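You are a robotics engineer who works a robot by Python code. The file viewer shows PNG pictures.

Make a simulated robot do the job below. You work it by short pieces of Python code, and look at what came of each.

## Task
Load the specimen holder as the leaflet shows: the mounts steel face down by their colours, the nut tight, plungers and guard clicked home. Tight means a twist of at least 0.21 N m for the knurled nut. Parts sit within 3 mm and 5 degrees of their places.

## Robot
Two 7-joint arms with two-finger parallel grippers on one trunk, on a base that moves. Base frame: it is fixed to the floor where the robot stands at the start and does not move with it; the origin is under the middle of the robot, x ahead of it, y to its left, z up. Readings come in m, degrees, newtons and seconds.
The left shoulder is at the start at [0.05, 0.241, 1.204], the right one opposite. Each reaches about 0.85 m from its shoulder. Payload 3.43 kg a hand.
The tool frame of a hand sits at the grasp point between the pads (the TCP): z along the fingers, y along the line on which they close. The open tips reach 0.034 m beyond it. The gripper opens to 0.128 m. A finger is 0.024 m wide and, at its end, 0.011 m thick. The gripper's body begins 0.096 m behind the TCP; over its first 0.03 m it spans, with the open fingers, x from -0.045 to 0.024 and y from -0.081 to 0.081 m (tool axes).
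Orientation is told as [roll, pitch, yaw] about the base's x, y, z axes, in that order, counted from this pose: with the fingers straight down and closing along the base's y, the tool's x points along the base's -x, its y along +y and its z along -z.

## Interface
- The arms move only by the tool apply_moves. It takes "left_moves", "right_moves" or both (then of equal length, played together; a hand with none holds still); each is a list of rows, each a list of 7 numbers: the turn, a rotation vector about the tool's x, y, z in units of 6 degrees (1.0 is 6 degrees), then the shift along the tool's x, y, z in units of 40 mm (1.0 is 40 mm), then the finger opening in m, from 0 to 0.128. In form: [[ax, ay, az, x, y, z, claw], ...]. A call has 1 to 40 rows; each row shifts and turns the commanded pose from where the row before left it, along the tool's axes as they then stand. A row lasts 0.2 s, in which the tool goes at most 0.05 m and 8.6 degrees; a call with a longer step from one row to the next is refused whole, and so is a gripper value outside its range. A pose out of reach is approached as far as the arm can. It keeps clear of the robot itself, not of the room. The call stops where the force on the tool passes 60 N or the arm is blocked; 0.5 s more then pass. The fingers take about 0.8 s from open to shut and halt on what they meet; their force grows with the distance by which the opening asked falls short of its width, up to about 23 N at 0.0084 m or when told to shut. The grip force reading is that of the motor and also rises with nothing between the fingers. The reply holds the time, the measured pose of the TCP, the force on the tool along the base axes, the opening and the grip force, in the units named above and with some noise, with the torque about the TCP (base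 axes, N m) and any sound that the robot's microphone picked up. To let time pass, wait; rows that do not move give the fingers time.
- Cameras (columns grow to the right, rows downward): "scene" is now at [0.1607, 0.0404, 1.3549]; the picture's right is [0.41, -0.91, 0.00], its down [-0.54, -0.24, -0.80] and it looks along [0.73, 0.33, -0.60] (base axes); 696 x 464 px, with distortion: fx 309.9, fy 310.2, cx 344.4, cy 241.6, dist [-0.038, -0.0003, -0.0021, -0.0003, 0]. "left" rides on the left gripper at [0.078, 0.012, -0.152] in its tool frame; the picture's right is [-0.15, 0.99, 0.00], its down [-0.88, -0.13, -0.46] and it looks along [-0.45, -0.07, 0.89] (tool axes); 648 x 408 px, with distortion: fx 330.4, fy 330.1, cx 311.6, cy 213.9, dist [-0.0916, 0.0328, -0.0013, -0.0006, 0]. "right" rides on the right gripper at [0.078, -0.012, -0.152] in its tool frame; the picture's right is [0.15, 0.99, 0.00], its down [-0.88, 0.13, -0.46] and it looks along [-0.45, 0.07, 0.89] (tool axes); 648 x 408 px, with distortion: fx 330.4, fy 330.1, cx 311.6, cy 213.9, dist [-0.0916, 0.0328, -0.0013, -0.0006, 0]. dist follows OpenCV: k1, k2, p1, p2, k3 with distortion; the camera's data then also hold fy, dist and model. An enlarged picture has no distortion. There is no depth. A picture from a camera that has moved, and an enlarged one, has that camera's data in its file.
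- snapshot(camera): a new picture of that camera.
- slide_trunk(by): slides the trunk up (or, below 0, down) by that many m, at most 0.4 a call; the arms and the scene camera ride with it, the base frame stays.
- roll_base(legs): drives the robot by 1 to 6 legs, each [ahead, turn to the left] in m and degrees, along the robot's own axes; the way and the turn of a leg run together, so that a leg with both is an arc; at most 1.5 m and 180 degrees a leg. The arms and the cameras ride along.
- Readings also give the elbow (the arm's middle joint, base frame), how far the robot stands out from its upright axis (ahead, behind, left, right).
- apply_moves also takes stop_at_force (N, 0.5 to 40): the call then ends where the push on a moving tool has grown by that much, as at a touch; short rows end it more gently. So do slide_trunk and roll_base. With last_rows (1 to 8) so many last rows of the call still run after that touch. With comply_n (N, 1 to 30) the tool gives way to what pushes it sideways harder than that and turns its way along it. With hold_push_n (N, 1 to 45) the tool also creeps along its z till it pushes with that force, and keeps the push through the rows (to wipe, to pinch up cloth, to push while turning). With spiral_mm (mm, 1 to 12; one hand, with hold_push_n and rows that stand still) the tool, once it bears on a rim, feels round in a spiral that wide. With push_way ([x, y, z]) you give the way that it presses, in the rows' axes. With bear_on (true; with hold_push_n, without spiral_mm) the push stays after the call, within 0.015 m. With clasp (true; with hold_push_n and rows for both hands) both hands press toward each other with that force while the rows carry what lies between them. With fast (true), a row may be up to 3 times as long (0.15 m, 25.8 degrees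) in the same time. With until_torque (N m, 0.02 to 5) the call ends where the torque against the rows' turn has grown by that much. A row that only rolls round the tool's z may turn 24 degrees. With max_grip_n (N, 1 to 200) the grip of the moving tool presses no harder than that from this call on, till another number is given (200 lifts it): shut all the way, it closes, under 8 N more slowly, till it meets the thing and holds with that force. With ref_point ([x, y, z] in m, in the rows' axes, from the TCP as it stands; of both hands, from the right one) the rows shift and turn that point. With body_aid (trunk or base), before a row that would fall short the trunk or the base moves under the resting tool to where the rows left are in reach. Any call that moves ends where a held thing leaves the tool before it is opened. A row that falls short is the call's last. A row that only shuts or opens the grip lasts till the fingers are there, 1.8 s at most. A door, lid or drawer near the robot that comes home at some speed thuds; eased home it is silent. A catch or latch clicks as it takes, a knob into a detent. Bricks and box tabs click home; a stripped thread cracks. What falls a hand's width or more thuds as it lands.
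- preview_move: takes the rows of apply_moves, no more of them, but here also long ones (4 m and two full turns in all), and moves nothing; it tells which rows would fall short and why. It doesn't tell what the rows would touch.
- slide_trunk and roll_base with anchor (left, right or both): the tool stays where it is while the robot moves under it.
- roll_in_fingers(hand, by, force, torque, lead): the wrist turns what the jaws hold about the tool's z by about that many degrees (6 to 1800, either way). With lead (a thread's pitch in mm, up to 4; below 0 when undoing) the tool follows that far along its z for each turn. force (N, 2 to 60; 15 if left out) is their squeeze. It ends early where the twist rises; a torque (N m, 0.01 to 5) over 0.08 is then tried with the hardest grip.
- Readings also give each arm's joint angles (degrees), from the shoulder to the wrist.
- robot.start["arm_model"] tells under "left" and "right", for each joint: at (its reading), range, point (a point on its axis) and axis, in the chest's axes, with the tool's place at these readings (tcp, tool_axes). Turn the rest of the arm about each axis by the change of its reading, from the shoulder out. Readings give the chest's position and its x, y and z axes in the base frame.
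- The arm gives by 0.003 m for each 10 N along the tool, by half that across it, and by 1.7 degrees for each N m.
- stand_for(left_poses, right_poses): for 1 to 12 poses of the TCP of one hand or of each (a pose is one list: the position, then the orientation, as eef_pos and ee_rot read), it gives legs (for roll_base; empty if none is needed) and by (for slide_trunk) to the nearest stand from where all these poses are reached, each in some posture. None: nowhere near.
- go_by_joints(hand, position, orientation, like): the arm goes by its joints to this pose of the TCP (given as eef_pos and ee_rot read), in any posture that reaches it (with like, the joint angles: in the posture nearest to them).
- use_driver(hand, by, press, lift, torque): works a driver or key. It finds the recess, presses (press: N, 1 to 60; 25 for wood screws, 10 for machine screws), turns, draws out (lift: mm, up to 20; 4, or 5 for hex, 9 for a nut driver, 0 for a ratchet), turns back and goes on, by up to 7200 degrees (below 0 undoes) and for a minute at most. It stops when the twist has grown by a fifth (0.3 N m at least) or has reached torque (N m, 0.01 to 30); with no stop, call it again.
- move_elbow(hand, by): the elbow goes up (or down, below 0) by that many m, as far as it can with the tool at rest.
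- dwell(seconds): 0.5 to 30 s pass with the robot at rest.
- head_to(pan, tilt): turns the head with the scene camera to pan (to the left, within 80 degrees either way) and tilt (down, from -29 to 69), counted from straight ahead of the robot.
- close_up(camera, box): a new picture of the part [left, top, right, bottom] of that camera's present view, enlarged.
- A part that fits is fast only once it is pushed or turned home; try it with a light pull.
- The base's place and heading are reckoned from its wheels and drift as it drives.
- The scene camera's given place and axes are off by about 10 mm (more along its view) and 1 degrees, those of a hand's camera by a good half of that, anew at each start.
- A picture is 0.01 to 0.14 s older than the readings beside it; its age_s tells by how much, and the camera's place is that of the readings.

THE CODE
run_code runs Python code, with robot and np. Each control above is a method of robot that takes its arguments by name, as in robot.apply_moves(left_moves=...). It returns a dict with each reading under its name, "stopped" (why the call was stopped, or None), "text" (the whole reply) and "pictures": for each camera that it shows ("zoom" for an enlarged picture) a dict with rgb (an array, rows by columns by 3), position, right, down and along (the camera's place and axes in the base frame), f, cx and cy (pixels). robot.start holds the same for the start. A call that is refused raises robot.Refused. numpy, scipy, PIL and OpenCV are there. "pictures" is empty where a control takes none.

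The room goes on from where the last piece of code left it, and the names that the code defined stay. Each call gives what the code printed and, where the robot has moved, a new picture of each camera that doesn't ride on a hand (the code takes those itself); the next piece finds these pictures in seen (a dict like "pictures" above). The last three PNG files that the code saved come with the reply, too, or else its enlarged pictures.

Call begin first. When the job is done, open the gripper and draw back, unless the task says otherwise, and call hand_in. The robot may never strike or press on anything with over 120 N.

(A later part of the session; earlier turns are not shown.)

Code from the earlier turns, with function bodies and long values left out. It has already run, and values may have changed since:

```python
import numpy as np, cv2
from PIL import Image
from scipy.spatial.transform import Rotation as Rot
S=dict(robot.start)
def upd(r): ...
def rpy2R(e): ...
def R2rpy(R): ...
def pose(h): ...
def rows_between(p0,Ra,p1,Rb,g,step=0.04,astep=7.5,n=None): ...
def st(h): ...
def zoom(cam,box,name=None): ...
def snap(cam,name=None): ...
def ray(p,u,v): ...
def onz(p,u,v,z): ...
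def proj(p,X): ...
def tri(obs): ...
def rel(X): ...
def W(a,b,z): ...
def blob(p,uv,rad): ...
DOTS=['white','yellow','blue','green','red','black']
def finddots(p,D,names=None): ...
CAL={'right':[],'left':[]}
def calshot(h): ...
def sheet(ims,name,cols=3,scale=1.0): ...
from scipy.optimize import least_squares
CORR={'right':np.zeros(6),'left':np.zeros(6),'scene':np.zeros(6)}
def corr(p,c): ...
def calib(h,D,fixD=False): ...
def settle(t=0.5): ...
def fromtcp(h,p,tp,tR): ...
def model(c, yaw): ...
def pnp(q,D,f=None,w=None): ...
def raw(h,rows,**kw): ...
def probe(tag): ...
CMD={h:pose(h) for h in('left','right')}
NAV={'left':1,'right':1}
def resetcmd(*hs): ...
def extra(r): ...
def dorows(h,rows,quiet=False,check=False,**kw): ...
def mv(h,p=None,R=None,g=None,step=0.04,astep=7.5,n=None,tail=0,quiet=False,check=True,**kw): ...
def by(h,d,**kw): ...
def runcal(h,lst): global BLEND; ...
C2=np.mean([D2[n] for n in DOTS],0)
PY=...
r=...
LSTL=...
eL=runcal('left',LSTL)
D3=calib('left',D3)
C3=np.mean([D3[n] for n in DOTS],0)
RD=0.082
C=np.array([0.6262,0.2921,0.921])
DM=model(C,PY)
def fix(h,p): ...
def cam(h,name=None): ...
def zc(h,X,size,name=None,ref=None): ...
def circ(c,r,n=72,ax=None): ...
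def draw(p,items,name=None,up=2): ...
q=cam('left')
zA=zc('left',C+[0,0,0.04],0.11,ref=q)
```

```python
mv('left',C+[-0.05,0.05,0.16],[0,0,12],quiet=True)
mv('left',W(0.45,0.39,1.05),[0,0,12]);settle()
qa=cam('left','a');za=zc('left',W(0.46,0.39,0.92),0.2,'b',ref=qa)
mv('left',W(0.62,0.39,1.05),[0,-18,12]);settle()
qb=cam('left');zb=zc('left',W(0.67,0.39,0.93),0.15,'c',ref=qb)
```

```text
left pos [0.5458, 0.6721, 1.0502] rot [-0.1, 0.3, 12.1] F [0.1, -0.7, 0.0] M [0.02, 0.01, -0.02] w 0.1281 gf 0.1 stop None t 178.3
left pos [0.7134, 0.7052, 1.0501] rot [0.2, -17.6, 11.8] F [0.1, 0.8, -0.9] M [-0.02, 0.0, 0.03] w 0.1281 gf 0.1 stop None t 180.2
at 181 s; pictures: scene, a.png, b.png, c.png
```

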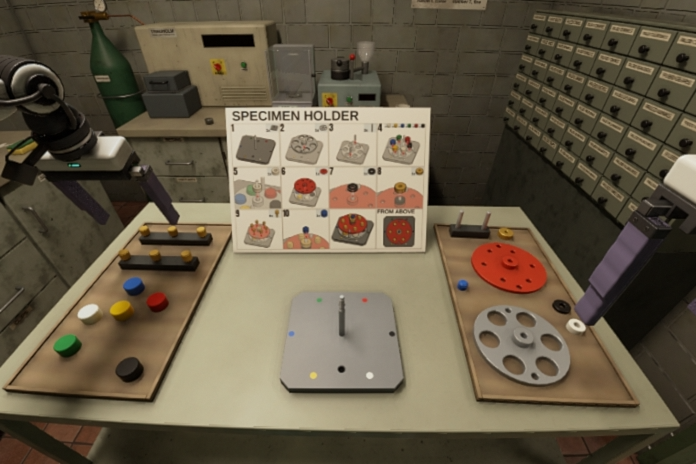

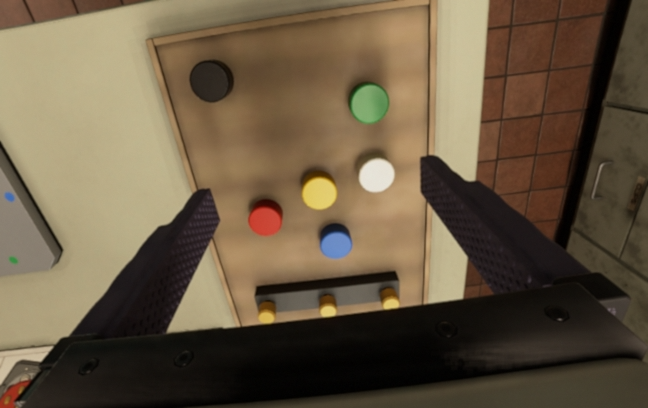

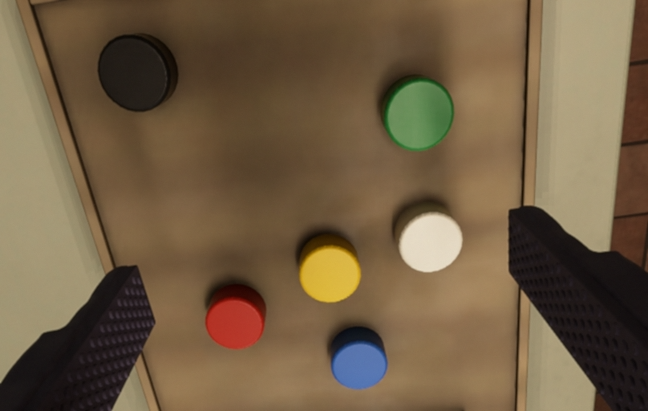

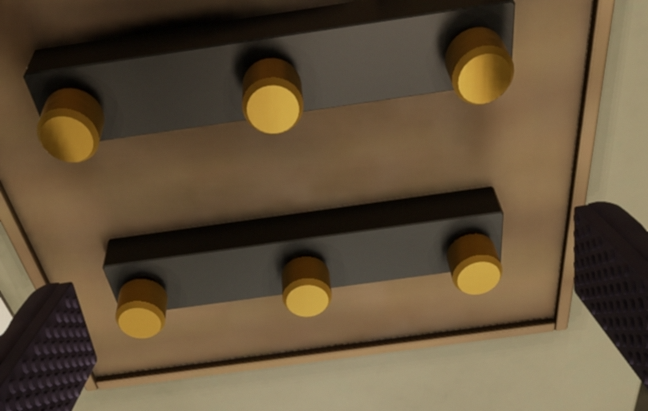

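```python
mv('left',W(0.42,0.36,1.1),[0,0,12],quiet=True)
mv('right',W(0.43,-0.30,1.03),[0,0,12]);settle()
q1=cam('right','a');z1=zc('right',W(0.45,-0.29,0.915),0.17,'b',ref=q1)
mv('right',W(0.60,-0.32,1.04),[0,-15,12]);settle()
q2=cam('right','c')
```

```text
right pos [0.6661, -0.0078, 1.0283] rot [0.2, 0.2, 11.8] F [0.3, -0.7, 0.0] M [0.02, -0.01, 0.0] w 0.1279 gf 0.0 stop None t 183.3
right pos [0.8376, 0.007, 1.0401] rot [0.1, -15.0, 12.1] F [-0.1, -0.3, 0.5] M [-0.02, 0.02, 0.01] w 0.1279 gf 0.0 stop None t 185.3
at 186 s; pictures: scene, a.png, b.png, c.png
```

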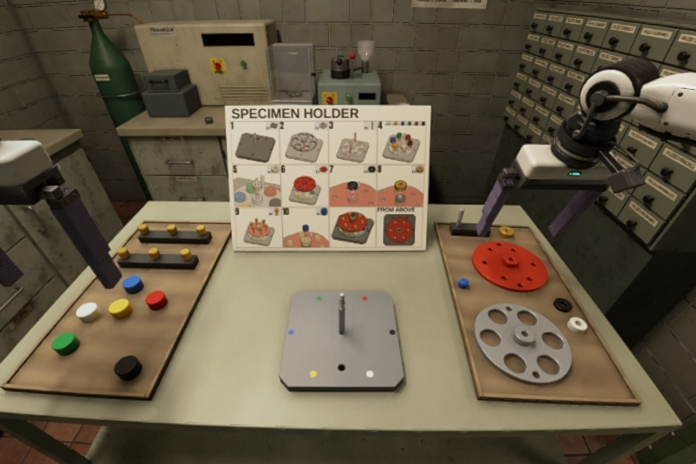

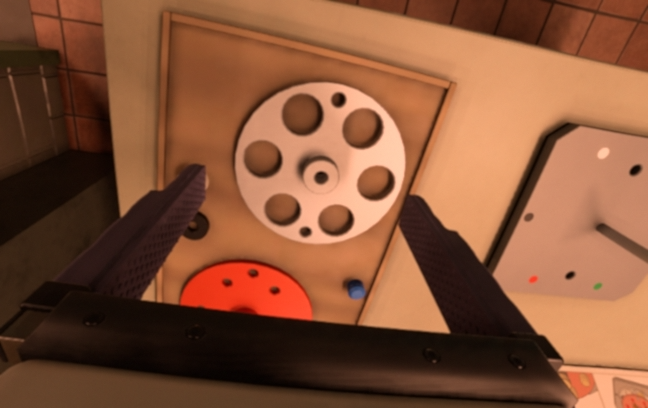

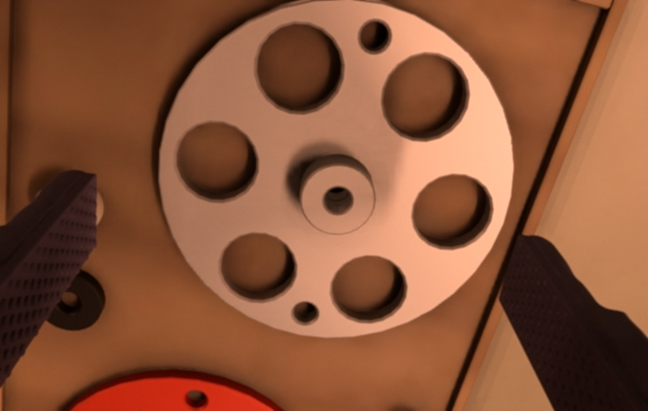

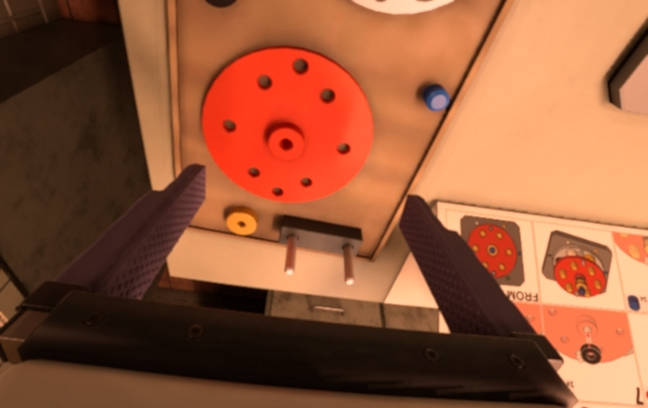

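```python
z2=zc('right',W(0.62,-0.32,0.915),0.17,ref=q2);z2b=zc('right',W(0.73,-0.32,0.93),0.09,'a',ref=q2)
G0=onz(z1,338,194,0.93);print(G0)
mv('right',G0+[0,0,0.11],[0,0,-75],quiet=True);settle()
q3=cam('right');z3=zc('right',G0+[0,0,-0.015],0.18,'b',ref=q3)
mv('right',G0+[-0.03,0,0.10],[0,-25,12],quiet=True);settle()
q4=cam('right');z4=zc('right',G0+[0,0,-0.015],0.15,'c',ref=q4)
```

```text
[0.67107996 0.00708705 0.93      ]
at 193 s; pictures: scene, a.png, b.png, c.png
```

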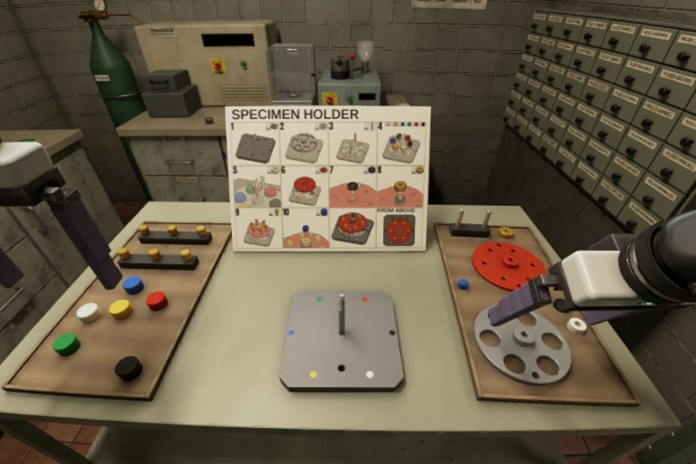

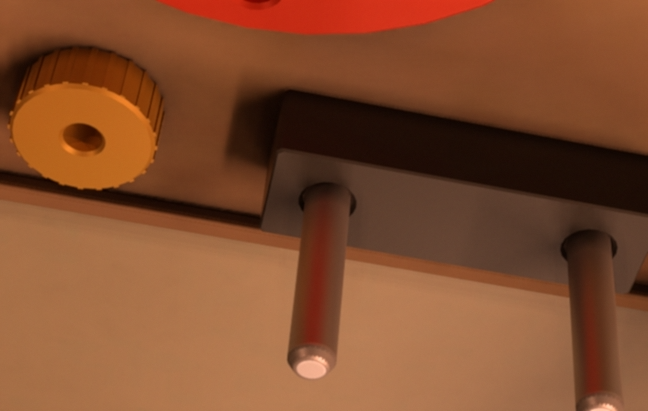

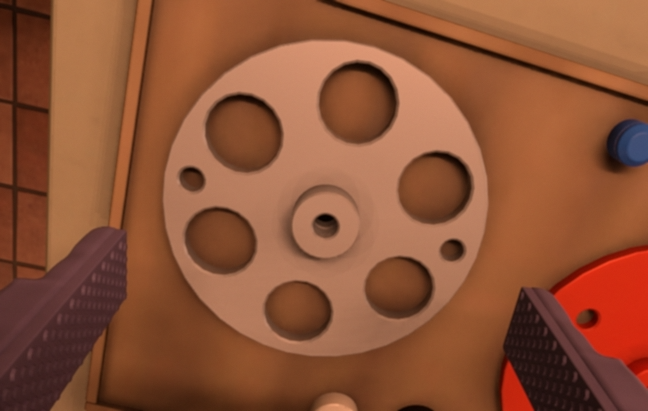

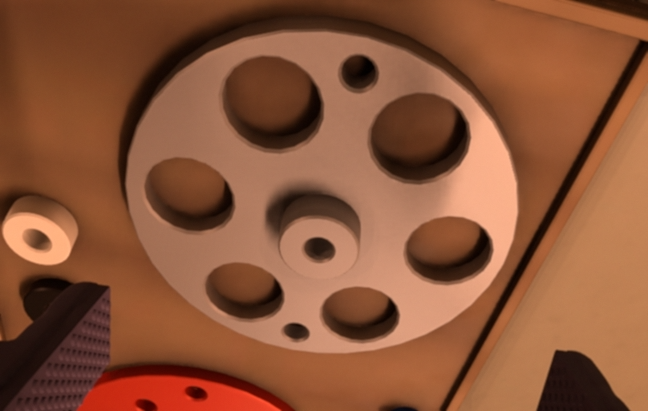

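```python
from scipy.ndimage import map_coordinates
def edges(p,P,Nn,w,pol=0,minq=2.0):
    # P 3D points, Nn 3D outward normals; returns matched px, 2D normals, ok
    if '_s' not in p: p['_s']=cv2.GaussianBlur(p['rgb'].astype(np.float32),(0,0),0.8)
    im=p['_s'];uv=proj(p,P);T=np.cross([0,0,1.],Nn)
    t=proj(p,P+1e-4*T)-uv;t/=np.linalg.norm(t,axis=1)[:,None];n=np.c_[t[:,1],-t[:,0]]
    n*=np.sign(np.sum(n*(proj(p,P+1e-4*Nn)-uv),1))[:,None]
    s=np.arange(-w,w+0.01,0.25);XY=uv[:,None,:]+s[None,:,None]*n[:,None,:]
    pr=np.stack([map_coordinates(im[...,c],[XY[...,1],XY[...,0]],order=1,mode='nearest') for c in range(3)],-1)
    g=np.gradient(pr,axis=1)*4
    m=np.linalg.norm(g,axis=2) if pol==0 else pol*g.sum(2)/1.7
    k=m.argmax(1);q=m.max(1)
    ok=(k>0)&(k<len(s)-1)&(q>minq)&(uv[:,0]>3)&(uv[:,1]>3)&(uv[:,0]<im.shape[1]-3)&(uv[:,1]<im.shape[0]-3)
    return uv+s[k][:,None]*n,n,ok
def arc(c,r,a0=0,a1=360,n=48):
    t=np.radians(np.linspace(a0,a1,n,endpoint=False));N=np.c_[np.cos(t),np.sin(t),0*t]
    return np.array(c)+r*N,N
def fit(views,mod,x0,free=None,ws=(6,4,2.5),verbose=True,minq=2.0):
    x=dict(x0);free=free or list(x)
    for w in ws:
        M=[[edges(p,P,N,w,pol,minq) for P,N,pol in mod(x,p)] for p in views]
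        def res(v):
            xx=dict(x);xx.update(zip(free,v));o=[]
            for p,m in zip(views,M):
                for (P,N,pol),(e,n,ok) in zip(mod(xx,p),m): o.append(np.sum((proj(p,P)-e)*n,1)[ok])
            return np.concatenate(o)
        s=least_squares(res,[x[k] for k in free],loss='cauchy',f_scale=0.7,x_scale=[0.5 if k.startswith('yaw') else 0.001 for k in free])
        x.update(zip(free,s.x))
    if verbose: print({k:round(float(v),4) for k,v in x.items()},'med',np.median(np.abs(s.fun)).round(2),'n',len(s.fun))
    return x
def show(views,mod,x,name,up=2,cols=2,extra=[]):
    sheet([draw(p,[m[0] for m in mod(x,p)]+extra,up=up) for p in views],name,min(cols,len(views)))
def pol2(r,a): return np.array([r*np.cos(np.radians(a)),r*np.sin(np.radians(a)),0])
def azim(p,c): d=p['position']-np.array(c);return np.degrees(np.arctan2(d[1],d[0]))
def mgrey(x,p):
    c=np.array([x['x'],x['y'],x['z']]);o=[(*arc(c,x['R'],n=90),-1)]
    for i in range(6):o.append((*arc(c+pol2(x['rp'],x['yaw']+30+60*i),x['r'],n=36),1))
    for i in range(2):o.append((*arc(c+pol2(x['rh'],x['yaw']+180*i),x['r2'],n=18),1))
    az=azim(p,c)
    o.append((*arc(c+[0,0,x['h']],x['rhub'],az-80,az+80,n=24),-1))
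    o.append((*arc(c+[0,0,x['h']],x['r3'],n=18),1))
    return o
hub,e=tri([(z1,338,201),(z3,326,225),(z4,319,249)]);print(hub,e)
ha,e=tri([(z1,374,36),(z3,191.5,179),(z4,358,73)]);print(ha,e)
hb,e=tri([(z1,305.5,313),(z3,453,250),(z4,295.5,332)]);print(hb,e)
pk,e=tri([(z1,299.5,68),(z3,220.5,240.5),(z4,272.5,104)]);print(pk,e)
c=(ha+hb)/2
xg=dict(x=c[0],y=c[1],z=c[2],yaw=np.degrees(np.arctan2(*(hb-ha)[[1,0]])),R=0.075,rp=np.linalg.norm((pk-c)[:2]),r=0.017,rh=np.linalg.norm(hb-ha)/2,r2=0.006,h=hub[2]-c[2],rhub=0.015,r3=0.006)
print(xg)
xg=fit([z1,z3,z4],mgrey,xg)
show([z1,z4],mgrey,xg,'a',cols=1)
```

```text
[0.67199578 0.00701237 0.9358506 ] [0.00020211890715058232, 7.200623207480596e-05, 0.00021776973747951532]
[ 0.61160212 -0.00200997  0.92185105] [0.0006217732394365307, 0.0003437871009095562, 0.0004117441781334017]
[0.73197594 0.01562957 0.92258156] [0.00037460336784721736, 0.0001745754441387451, 0.00031312680233521476]
[ 0.63252806 -0.02392829  0.92082627] [0.0005382464938042116, 0.00030402996186736027, 0.0002912391822235331]
{'x': np.float64(0.6717890274137253), 'y': np.float64(0.0068098003376678064), 'z': np.float64(0.9222163071967734), 'yaw': np.float64(8.336765795012516), 'R': 0.075, 'rp': np.float64(0.04986234591465897), 'r': 0.017, 'rh': np.float64(0.060830796956375235), 'r2': 0.006, 'h': np.float64(0.013634296295066406), 'rhub': 0.015, 'r3': 0.006}
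{'x': 0.6718, 'y': 0.0067, 'z': 0.9217, 'yaw': 8.0885, 'R': 0.0726, 'rp': 0.0496, 'r': 0.0163, 'rh': 0.0606, 'r2': 0.0055, 'h': 0.015, 'rhub': 0.0145, 'r3': 0.0057} med 0.5 n 1069
at 193 s; pictures: a.png
```

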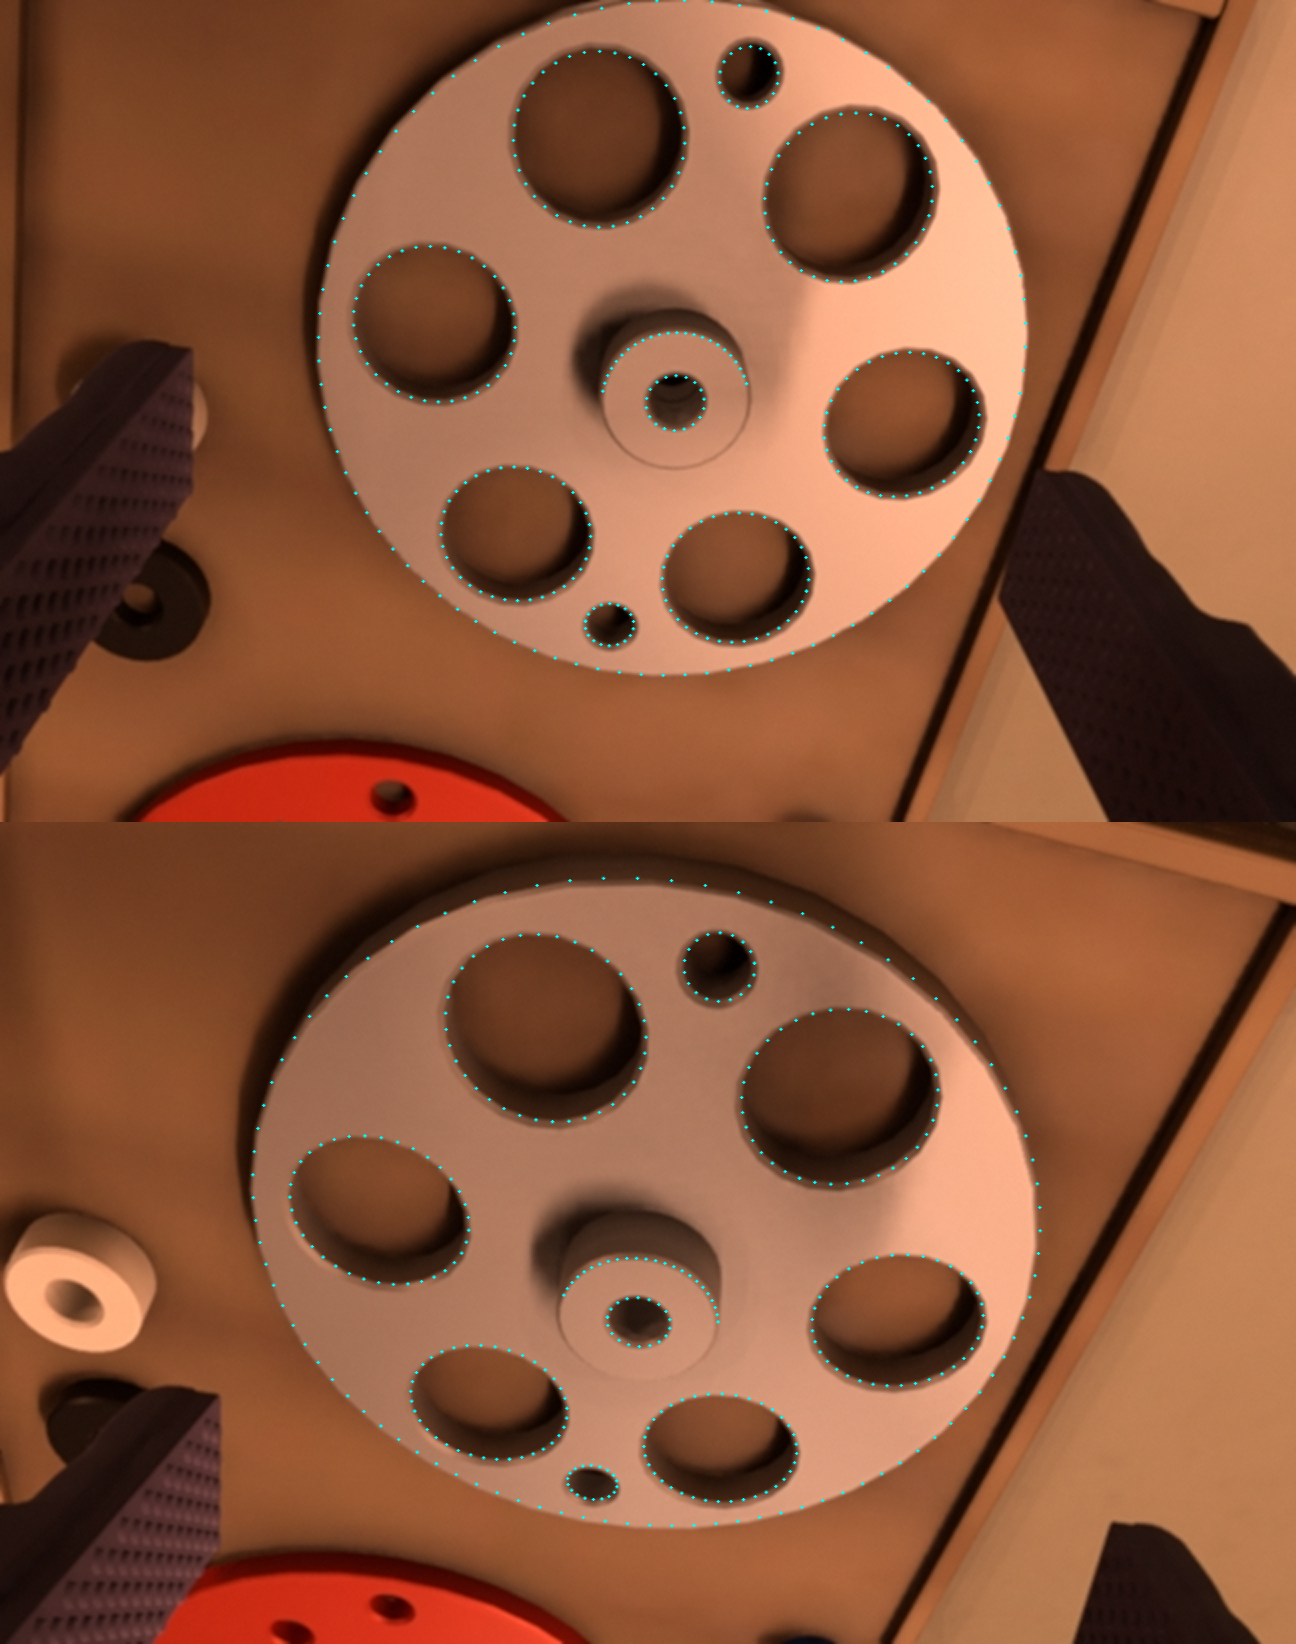

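```python
def mbase(x,p):
    c=np.array([x['x'],x['y'],x['z']])
    return [(*arc(c+pol2(x['rh'],x['yaw']+180*i),x['r2'],n=24),1) for i in range(2)]
V=[corr(p,CORR['right']) for p,_ in CAL['right']]
xb=fit(V,mbase,dict(x=C2[0],y=C2[1],z=C2[2],yaw=PY,rh=0.0606,r2=0.0055),free=['x','y','yaw','rh','r2'],ws=(3,2));print(C2,PY)
G=np.array([xg['x'],xg['y'],xg['z']])
mv('right',G+[0,0,0.034+0.04],[0,0,10],g=0.05,tail=2)
mv('right',G+[0,0,0.034+0.008],g=0.05);settle()
q=cam('right');z5=zc('right',G+[0,0,0.01],0.1,ref=q)
show([z5],mgrey,xg,'a')
```

```text
{'x': 0.6256, 'y': 0.2925, 'z': 0.9201, 'yaw': 12.3691, 'rh': 0.0607, 'r2': 0.005} med 0.29 n 812
[0.6255992  0.29245776 0.92006325] 12.322512743253014
right pos [0.6715, 0.0068, 0.9969] rot [0.1, 0.3, 10.1] F [-0.6, 0.7, -0.3] M [0.0, -0.03, -0.04] w 0.05 gf 0.1 stop None t 194.1
right pos [0.6711, 0.0075, 0.9641] rot [0.0, 0.3, 10.1] F [-0.7, 0.2, 0.2] M [-0.01, -0.03, -0.02] w 0.05 gf 0.0 stop None t 194.8
at 195 s; pictures: scene, a.png
```

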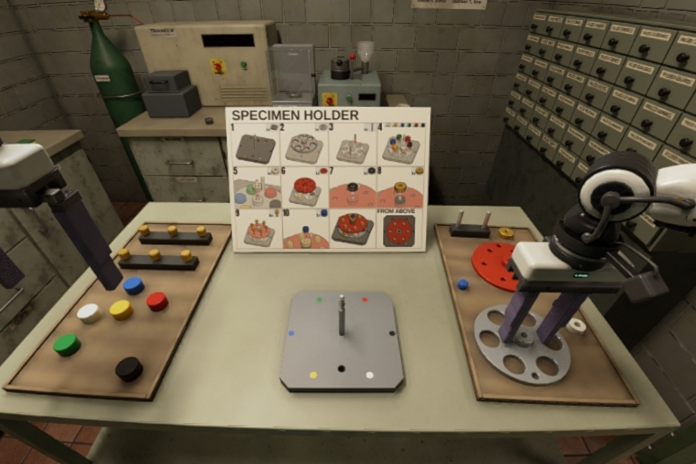

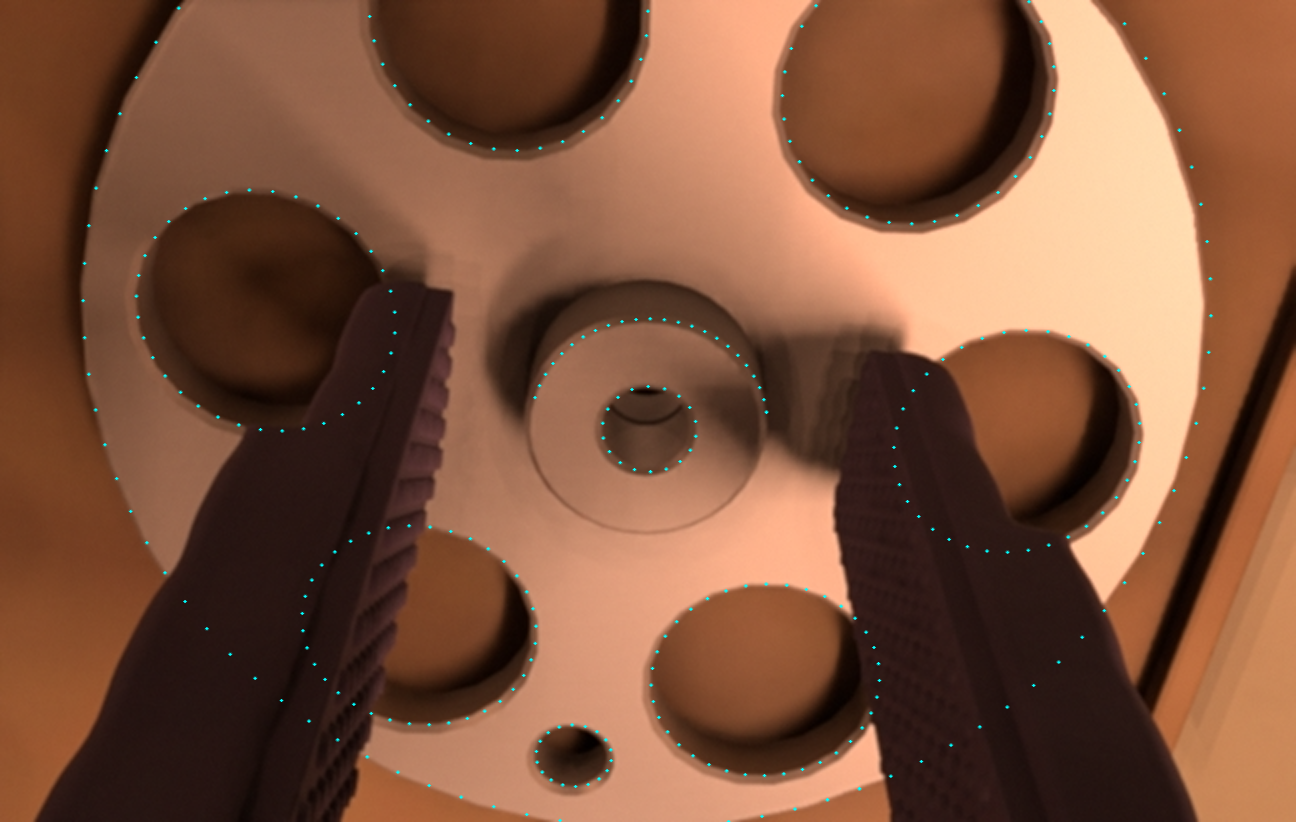

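```python
save=CMD['right']
for i in range(7):
    r=by('right',[0,0,-0.004 if i==0 else -0.001],quiet=True,tail=3,check=False)
    print(CMD['right'][0].round(4),S['right_eef_pos'],S['right_contact_force'],S['right_moment'])
    if S['right_contact_force'][2]>2.5:break
```

```text
[0.6717 0.0068 0.9598] [0.6717, 0.0066, 0.9602] [0.4, -0.4, 0.2] [-0.01, -0.02, -0.03]
[0.6717 0.0068 0.9588] [0.6712, 0.0072, 0.9591] [0.7, -0.3, 0.0] [0.01, -0.01, 0.01]
[0.6717 0.0068 0.9578] [0.6716, 0.0067, 0.9576] [-0.2, 0.3, -0.4] [0.0, 0.0, 0.02]
[0.6716 0.0068 0.9568] [0.6711, 0.0066, 0.9571] [0.3, 0.1, 0.2] [-0.03, 0.0, -0.01]
[0.6716 0.0068 0.9559] [0.671, 0.0067, 0.9571] [-0.7, -0.1, 2.9] [-0.02, -0.02, -0.01]
at 200 s; pictures: scene
```

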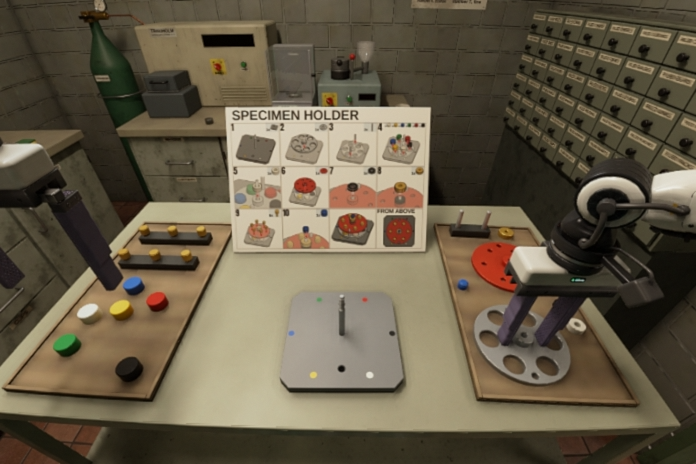

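```python
def grip(h,g,**kw): return dorows(h,[[0,0,0,0,0,0,g]]*2,**kw)
mv('right',[G[0],G[1],0.9585],quiet=True)
grip('right',0.0)
settle();st('right')
by('right',[0,0,0.03],step=0.01,tail=3)
q=cam('right');z6=zc('right',G+[0,0,0.04],0.15,ref=q)
xg2=fit([z6],mgrey,dict(xg,z=xg['z']+0.03),free=['x','y','z','yaw'])
print(CMD['right'][0]);show([z6],mgrey,xg2,'a')
```

```text
right pos [0.6721, 0.0075, 0.9587] rot [0.1, 0.0, 10.1] F [-0.1, 0.6, 0.2] M [0.03, -0.01, 0.01] w 0.0299 gf 23.1 stop None t 201.3
right pos [0.6721, 0.0075, 0.9587] rot [0.1, 0.0, 10.1] F [0.3, -0.1, -0.3] M [0.0, 0.02, 0.03] w 0.0299 gf 22.6 stop None t 201.8
right pos [0.6724, 0.0056, 0.989] rot [0.2, 0.2, 10.1] F [-0.1, 0.5, -9.4] M [-0.01, -0.01, 0.01] w 0.0299 gf 22.4 stop None t 203.3
{'x': 0.6722, 'y': 0.0068, 'z': 0.9514, 'yaw': 8.0809, 'R': 0.0726, 'rp': 0.0496, 'r': 0.0163, 'rh': 0.0606, 'r2': 0.0055, 'h': 0.015, 'rhub': 0.0145, 'r3': 0.0057} med 0.65 n 280
[0.67182227 0.00679381 0.9885    ]
at 203 s; pictures: scene, a.png
```

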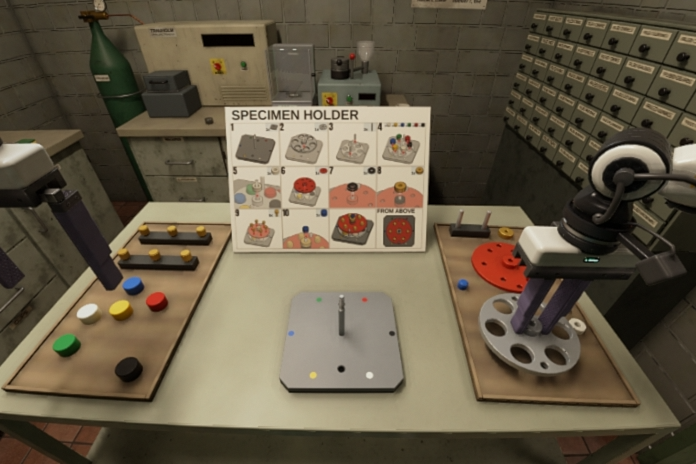

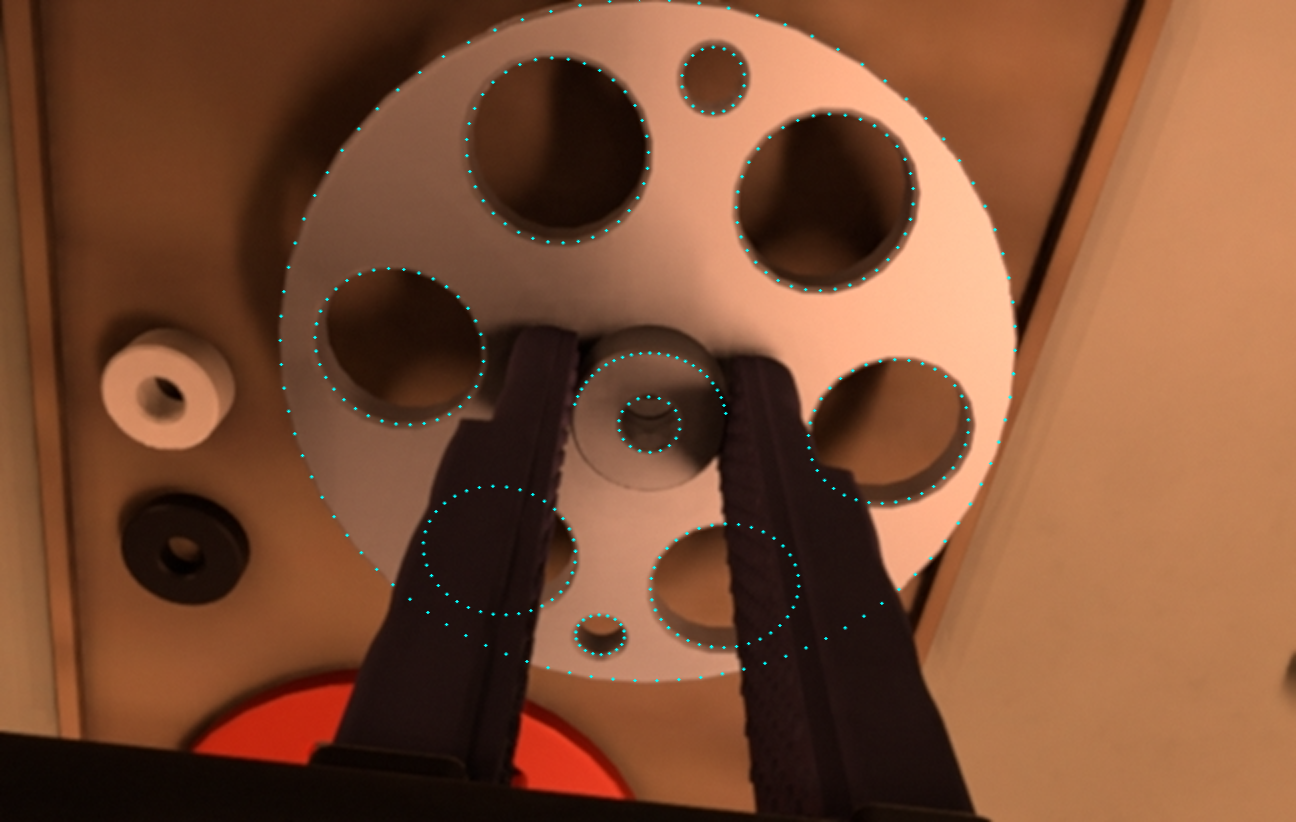

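```python
offG=CMD['right'][1].T@(np.array([xg2['x'],xg2['y'],xg2['z']])-CMD['right'][0]);print(offG)
yawG=R2rpy(CMD['right'][1])[2]-xg2['yaw'];PY=12.35
by('right',[0,0,0.09],step=0.02,quiet=True)
Rt=rpy2R([0,0,PY+yawG])
def over(off,Rt,z,c=None): 
    c=C if c is None else c
    return np.array([c[0],c[1],z])-Rt@off
mv('right',over(offG,Rt,1.040),Rt,step=0.025,tail=3)
A=pol2(1,PY);B=pol2(1,PY+90)
SIDE=(C+0.21*B+[0,0,0.12],[0,-60,PY-90])
mv('left',C+0.28*B+[0,0,0.17],[0,0,PY-30],quiet=True)
r=mv('left',*SIDE);print(S['left_joint angles'],S['left_elbow']);settle()
ql=cam('left','a');zl=zc('left',C+[0,0,0.07],0.16,ref=ql)
draw(zl,[[C+[0,0,z] for z in np.arange(0,0.121,0.01)],circ(C*[1,1,0]+[0,0,1.040],0.073),circ(C*[1,1,0]+[0,0,1.032],0.073)],'b')
```

```text
[-0.00038036 -0.00006555  0.03707242]
right pos [0.625, 0.2913, 1.0775] rot [-0.1, 0.1, 14.0] F [0.9, 0.0, -9.7] M [0.01, 0.02, 0.02] w 0.0299 gf 23.2 stop None t 208.3
Traceback (most recent call last):
  File "code32", line 13, in <module>
    r=mv('left',*SIDE);print(S['left_joint angles'],S['left_elbow']);settle()
  File "code20", line 38, in mv
    return dorows(h,rows,quiet,check,**kw)
  File "code20", line 11, in dorows
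    if not t.startswith('every row is in reach'): raise RuntimeError('PREVIEW: '+t)
                                                  ^^^^^^^^^^^^^^^^^^^^^^^^^^^^^^^^^
RuntimeError: PREVIEW: left hand would fall short: row 3, 4, 5, 6, 7, 8, 9, 10, 11, 12 (row 3: joint 7 at its end (1 is at the shoulder); short by 0.006 m and 5.0 degrees; another posture of the arm reaches the last pose; with body_aid the robot looks for a place from which the rows are in reach)
at 210 s; pictures: scene
```

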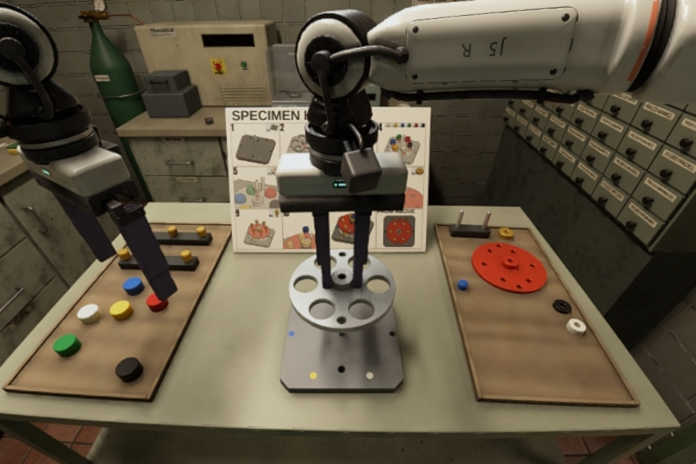

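```python
SIDE=(C+0.20*B-0.08*A+[0,0,0.14],[-78,0,PY])
mv('left',C+0.24*B-0.08*A+[0,0,0.19],[-40,0,PY],quiet=True)
r=mv('left',*SIDE);print(S['left_joint angles'],S['left_elbow']);settle()
ql=cam('left','a');zl=zc('left',C+[0,0,0.07],0.16,ref=ql)
draw(zl,[[C+[0,0,z] for z in np.arange(0,0.121,0.01)],circ(C*[1,1,0]+[0,0,1.040],0.073),circ(C*[1,1,0]+[0,0,1.032],0.073)],'b')
```

```text
left pos [0.5039, 0.4692, 1.0607] rot [-77.9, -0.1, 12.4] F [0.7, -0.8, -0.5] M [0.03, 0.01, -0.03] w 0.1281 gf 0.0 stop None t 216.2
[6.0, 40.3, 11.9, 111.4, -59.6, 90.3, -149.8] [0.1865, 0.6533, 0.9753]
at 217 s; pictures: scene, a.png, b.png
```

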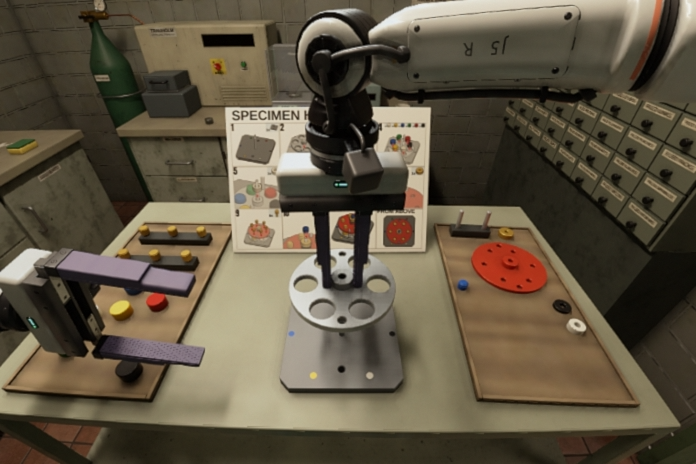

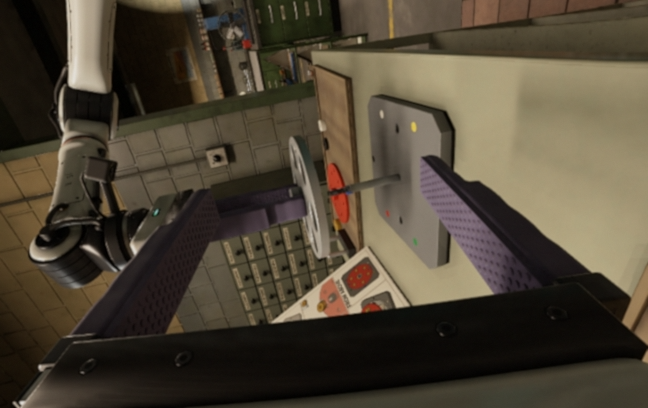

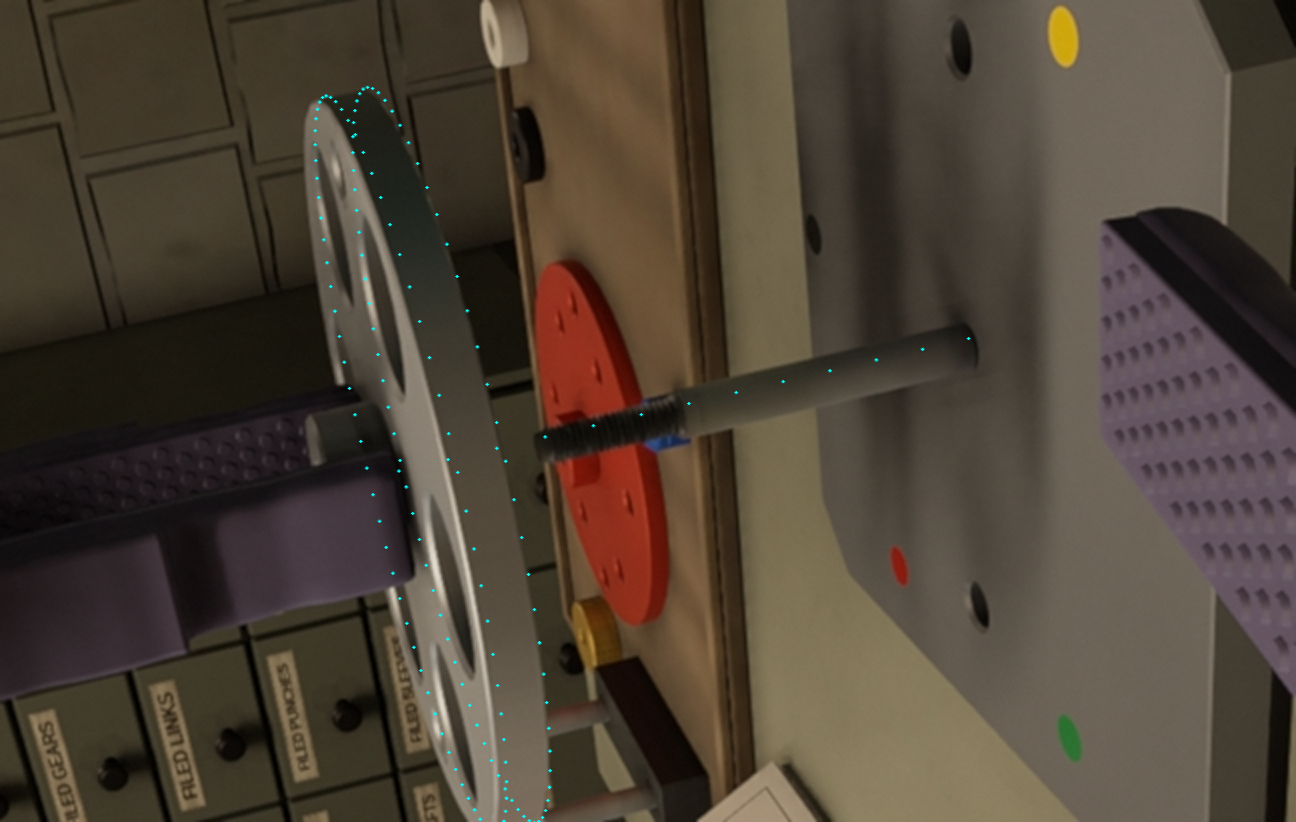

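```python
def down(h,d,f=5,step=0.003,**kw):
    return by(h,[0,0,-d],step=step,stop_at_force=f,check=False,**kw)
by('right',[0,0,-0.015],step=0.01,quiet=True)
down('right',0.02,tail=3)
if not S['stopped']: down('right',0.03,tail=3)
print(CMD['right'][0])
zl=zc('left',C+[0,0,0.06],0.16,'a')
```

```text
right pos [0.6257, 0.2914, 1.0433] rot [0.0, 0.0, 14.3] F [0.5, 0.1, -10.4] M [-0.02, 0.0, 0.01] w 0.0299 gf 22.9 stop None t 219.7
right pos [0.6263, 0.2912, 1.0128] rot [0.1, 0.0, 14.3] F [0.2, 0.6, -9.7] M [0.05, -0.02, 0.04] w 0.0299 gf 23.1 stop None t 222.7
[0.62581524 0.2920695  1.01207242]
at 223 s; pictures: scene, a.png
```

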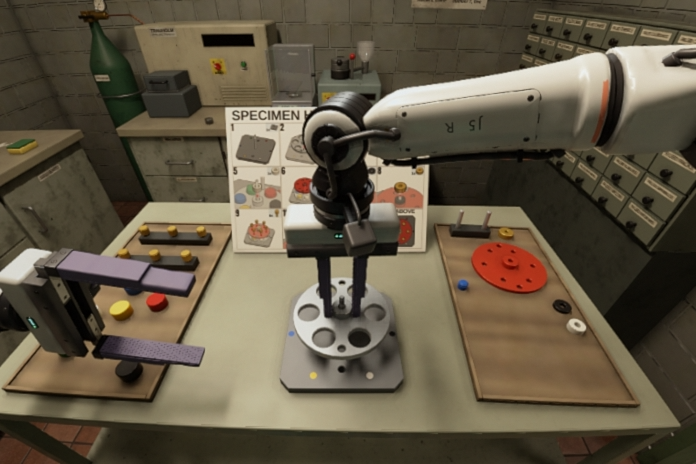

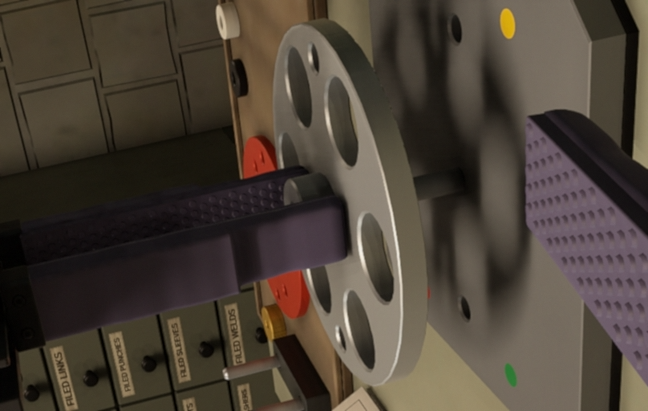

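```python
down('right',CMD['right'][0][2]-0.970,step=0.004,tail=3)
q=cam('right');z7=zc('right',C+[0,0,0.01],0.19,'a',ref=q);z8=zc('right',C-0.0607*A+[0,0,0.01],0.04,'b',ref=q)
f=finddots(q,DM,DOTS);print({n:(f[n]-proj(q,DM[n])).round(2) for n in f})
xg3=fit([z7],mgrey,dict(xg,x=C[0],y=C[1],z=CMD['right'][0][2]-0.037,yaw=PY),free=['x','y','z','yaw'])
```

```text
right pos [0.6269, 0.2916, 0.9707] rot [0.0, 0.0, 14.3] F [1.1, -0.3, -9.7] M [-0.06, -0.02, -0.02] w 0.0299 gf 22.7 stop None t 225.7
{'white': array([0.62, 0.14]), 'yellow': array([-0.56,  0.06]), 'blue': array([-0.39, -0.61]), 'black': array([ 1.75, -0.67])}
{'x': 0.6264, 'y': 0.2922, 'z': 0.9331, 'yaw': 11.9813, 'R': 0.0726, 'rp': 0.0496, 'r': 0.0163, 'rh': 0.0606, 'r2': 0.0055, 'h': 0.015, 'rhub': 0.0145, 'r3': 0.0057} med 0.62 n 276
at 226 s; pictures: scene, a.png, b.png
```

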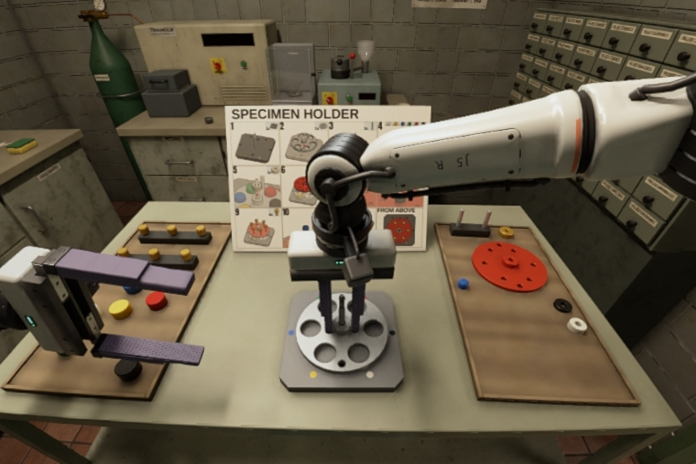

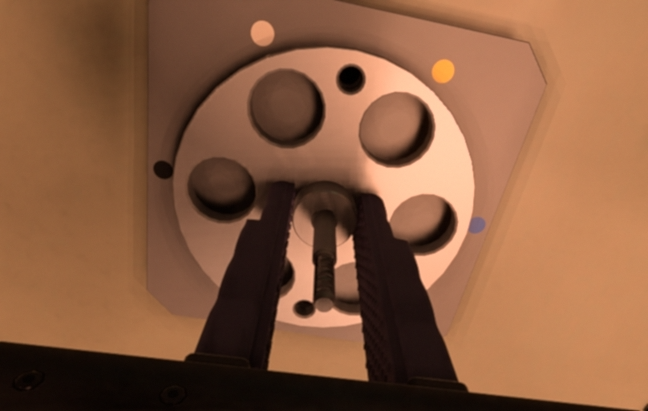

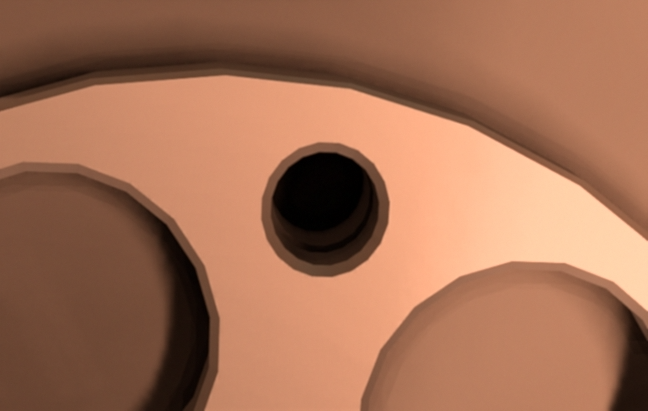

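```python
def mdots(x,p,idx=range(6)):
    c=np.array([x['x'],x['y'],x['z']])
    return [(*arc(c+pol2(RD,x['yaw']-150-60*i),x['rd'],n=24),0) for i in idx]
xd=fit([z7],lambda x,p:mdots(x,p,[0,1,2,5]),dict(x=C[0],y=C[1],z=C[2],yaw=PY,rd=0.005),ws=(4,2.5,2))
xo=dict(xg3,r=0.017,r2=0.0063,R=0.0722)
xo=fit([z7],lambda x,p:[mgrey(x,p)[i] for i in(0,3,4,7,8)],xo,free=['x','y','z','yaw'],ws=(2,1.5,1.5))
draw(z8,[arc(np.array([xd['x'],xd['y'],xd['z']])+pol2(0.0607,xd['yaw']+180),0.005)[0],arc(np.array([xo['x'],xo['y'],xo['z']])+pol2(0.0607,xo['yaw']+180),0.0063)[0]],'a')
```

```text
{'x': 0.6266, 'y': 0.2926, 'z': 0.9189, 'yaw': 12.3237, 'rd': 0.005} med 0.25 n 91
{'x': 0.6259, 'y': 0.2919, 'z': 0.9338, 'yaw': 12.4009, 'R': 0.0722, 'rp': 0.0496, 'r': 0.017, 'rh': 0.0606, 'r2': 0.0063, 'h': 0.015, 'rhub': 0.0145, 'r3': 0.0057} med 0.26 n 175
at 226 s; pictures: a.png
```

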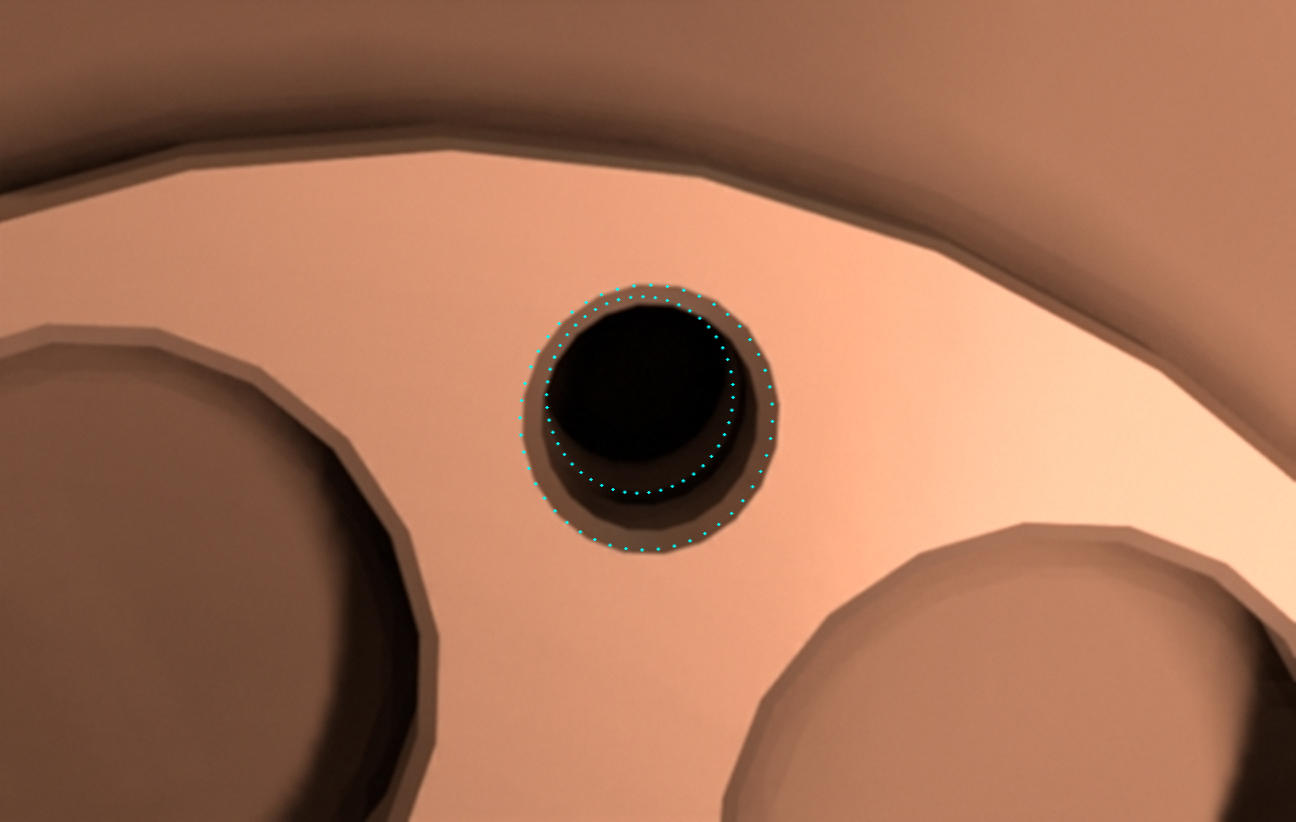

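```python
for i in range(8):
    r=by('right',[0,0,-0.002 if i==0 else -0.001],quiet=True,tail=3,check=False)
    print(CMD['right'][0].round(4),S['right_eef_pos'],S['right_contact_force'],S['right_moment'])
    if S['right_contact_force'][2]>-4:break
grip('right',0.05)
by('right',[0,0,0.11],step=0.02);settle()
q=cam('right');z7=zc('right',C+[0,0,0.01],0.19,'a',ref=q)
xd=fit([z7],mdots,dict(x=C[0],y=C[1],z=C[2],yaw=PY,rd=0.005),free=['x','y','z','yaw'],ws=(4,2.5,2))
xo=fit([z7],lambda x,p:mgrey(x,p)[:9],dict(xo,z=0.929),free=['x','y','z','yaw'],ws=(3,1.5,1.5))
```

```text
[0.6258 0.2921 0.968 ] [0.6261, 0.2922, 0.9691] [0.6, -1.0, -10.4] [0.01, -0.02, 0.03]
[0.6258 0.2921 0.967 ] [0.6267, 0.2927, 0.967] [0.6, 0.0, -9.2] [0.01, 0.01, -0.02]
[0.6258 0.2921 0.966 ] [0.6263, 0.2917, 0.9659] [0.3, -0.2, -9.7] [0.01, 0.04, 0.01]
[0.6258 0.2921 0.965 ] [0.6263, 0.2917, 0.9659] [-0.1, -0.1, -7.2] [-0.05, 0.06, 0.01]
[0.6259 0.292  0.9642] [0.6263, 0.2917, 0.9659] [-0.7, -0.4, -3.2] [-0.02, 0.08, 0.03]
right pos [0.6265, 0.2915, 0.9658] rot [0.1, 0.1, 14.3] F [0.3, 0.1, -0.1] M [0.0, 0.0, 0.01] w 0.0495 gf 0.2 stop None t 232.6
right pos [0.6277, 0.2913, 1.0743] rot [0.1, 0.1, 14.3] F [0.4, -0.1, -0.5] M [-0.02, 0.0, -0.03] w 0.0495 gf 0.1 stop None t 234.2
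{'x': 0.6263, 'y': 0.2928, 'z': 0.9196, 'yaw': 12.3362, 'rd': 0.005} med 0.27 n 131
{'x': 0.626, 'y': 0.2923, 'z': 0.9306, 'yaw': 12.3797, 'R': 0.0722, 'rp': 0.0496, 'r': 0.017, 'rh': 0.0606, 'r2': 0.0063, 'h': 0.015, 'rhub': 0.0145, 'r3': 0.0057} med 0.26 n 305
at 235 s; pictures: scene, a.png
```

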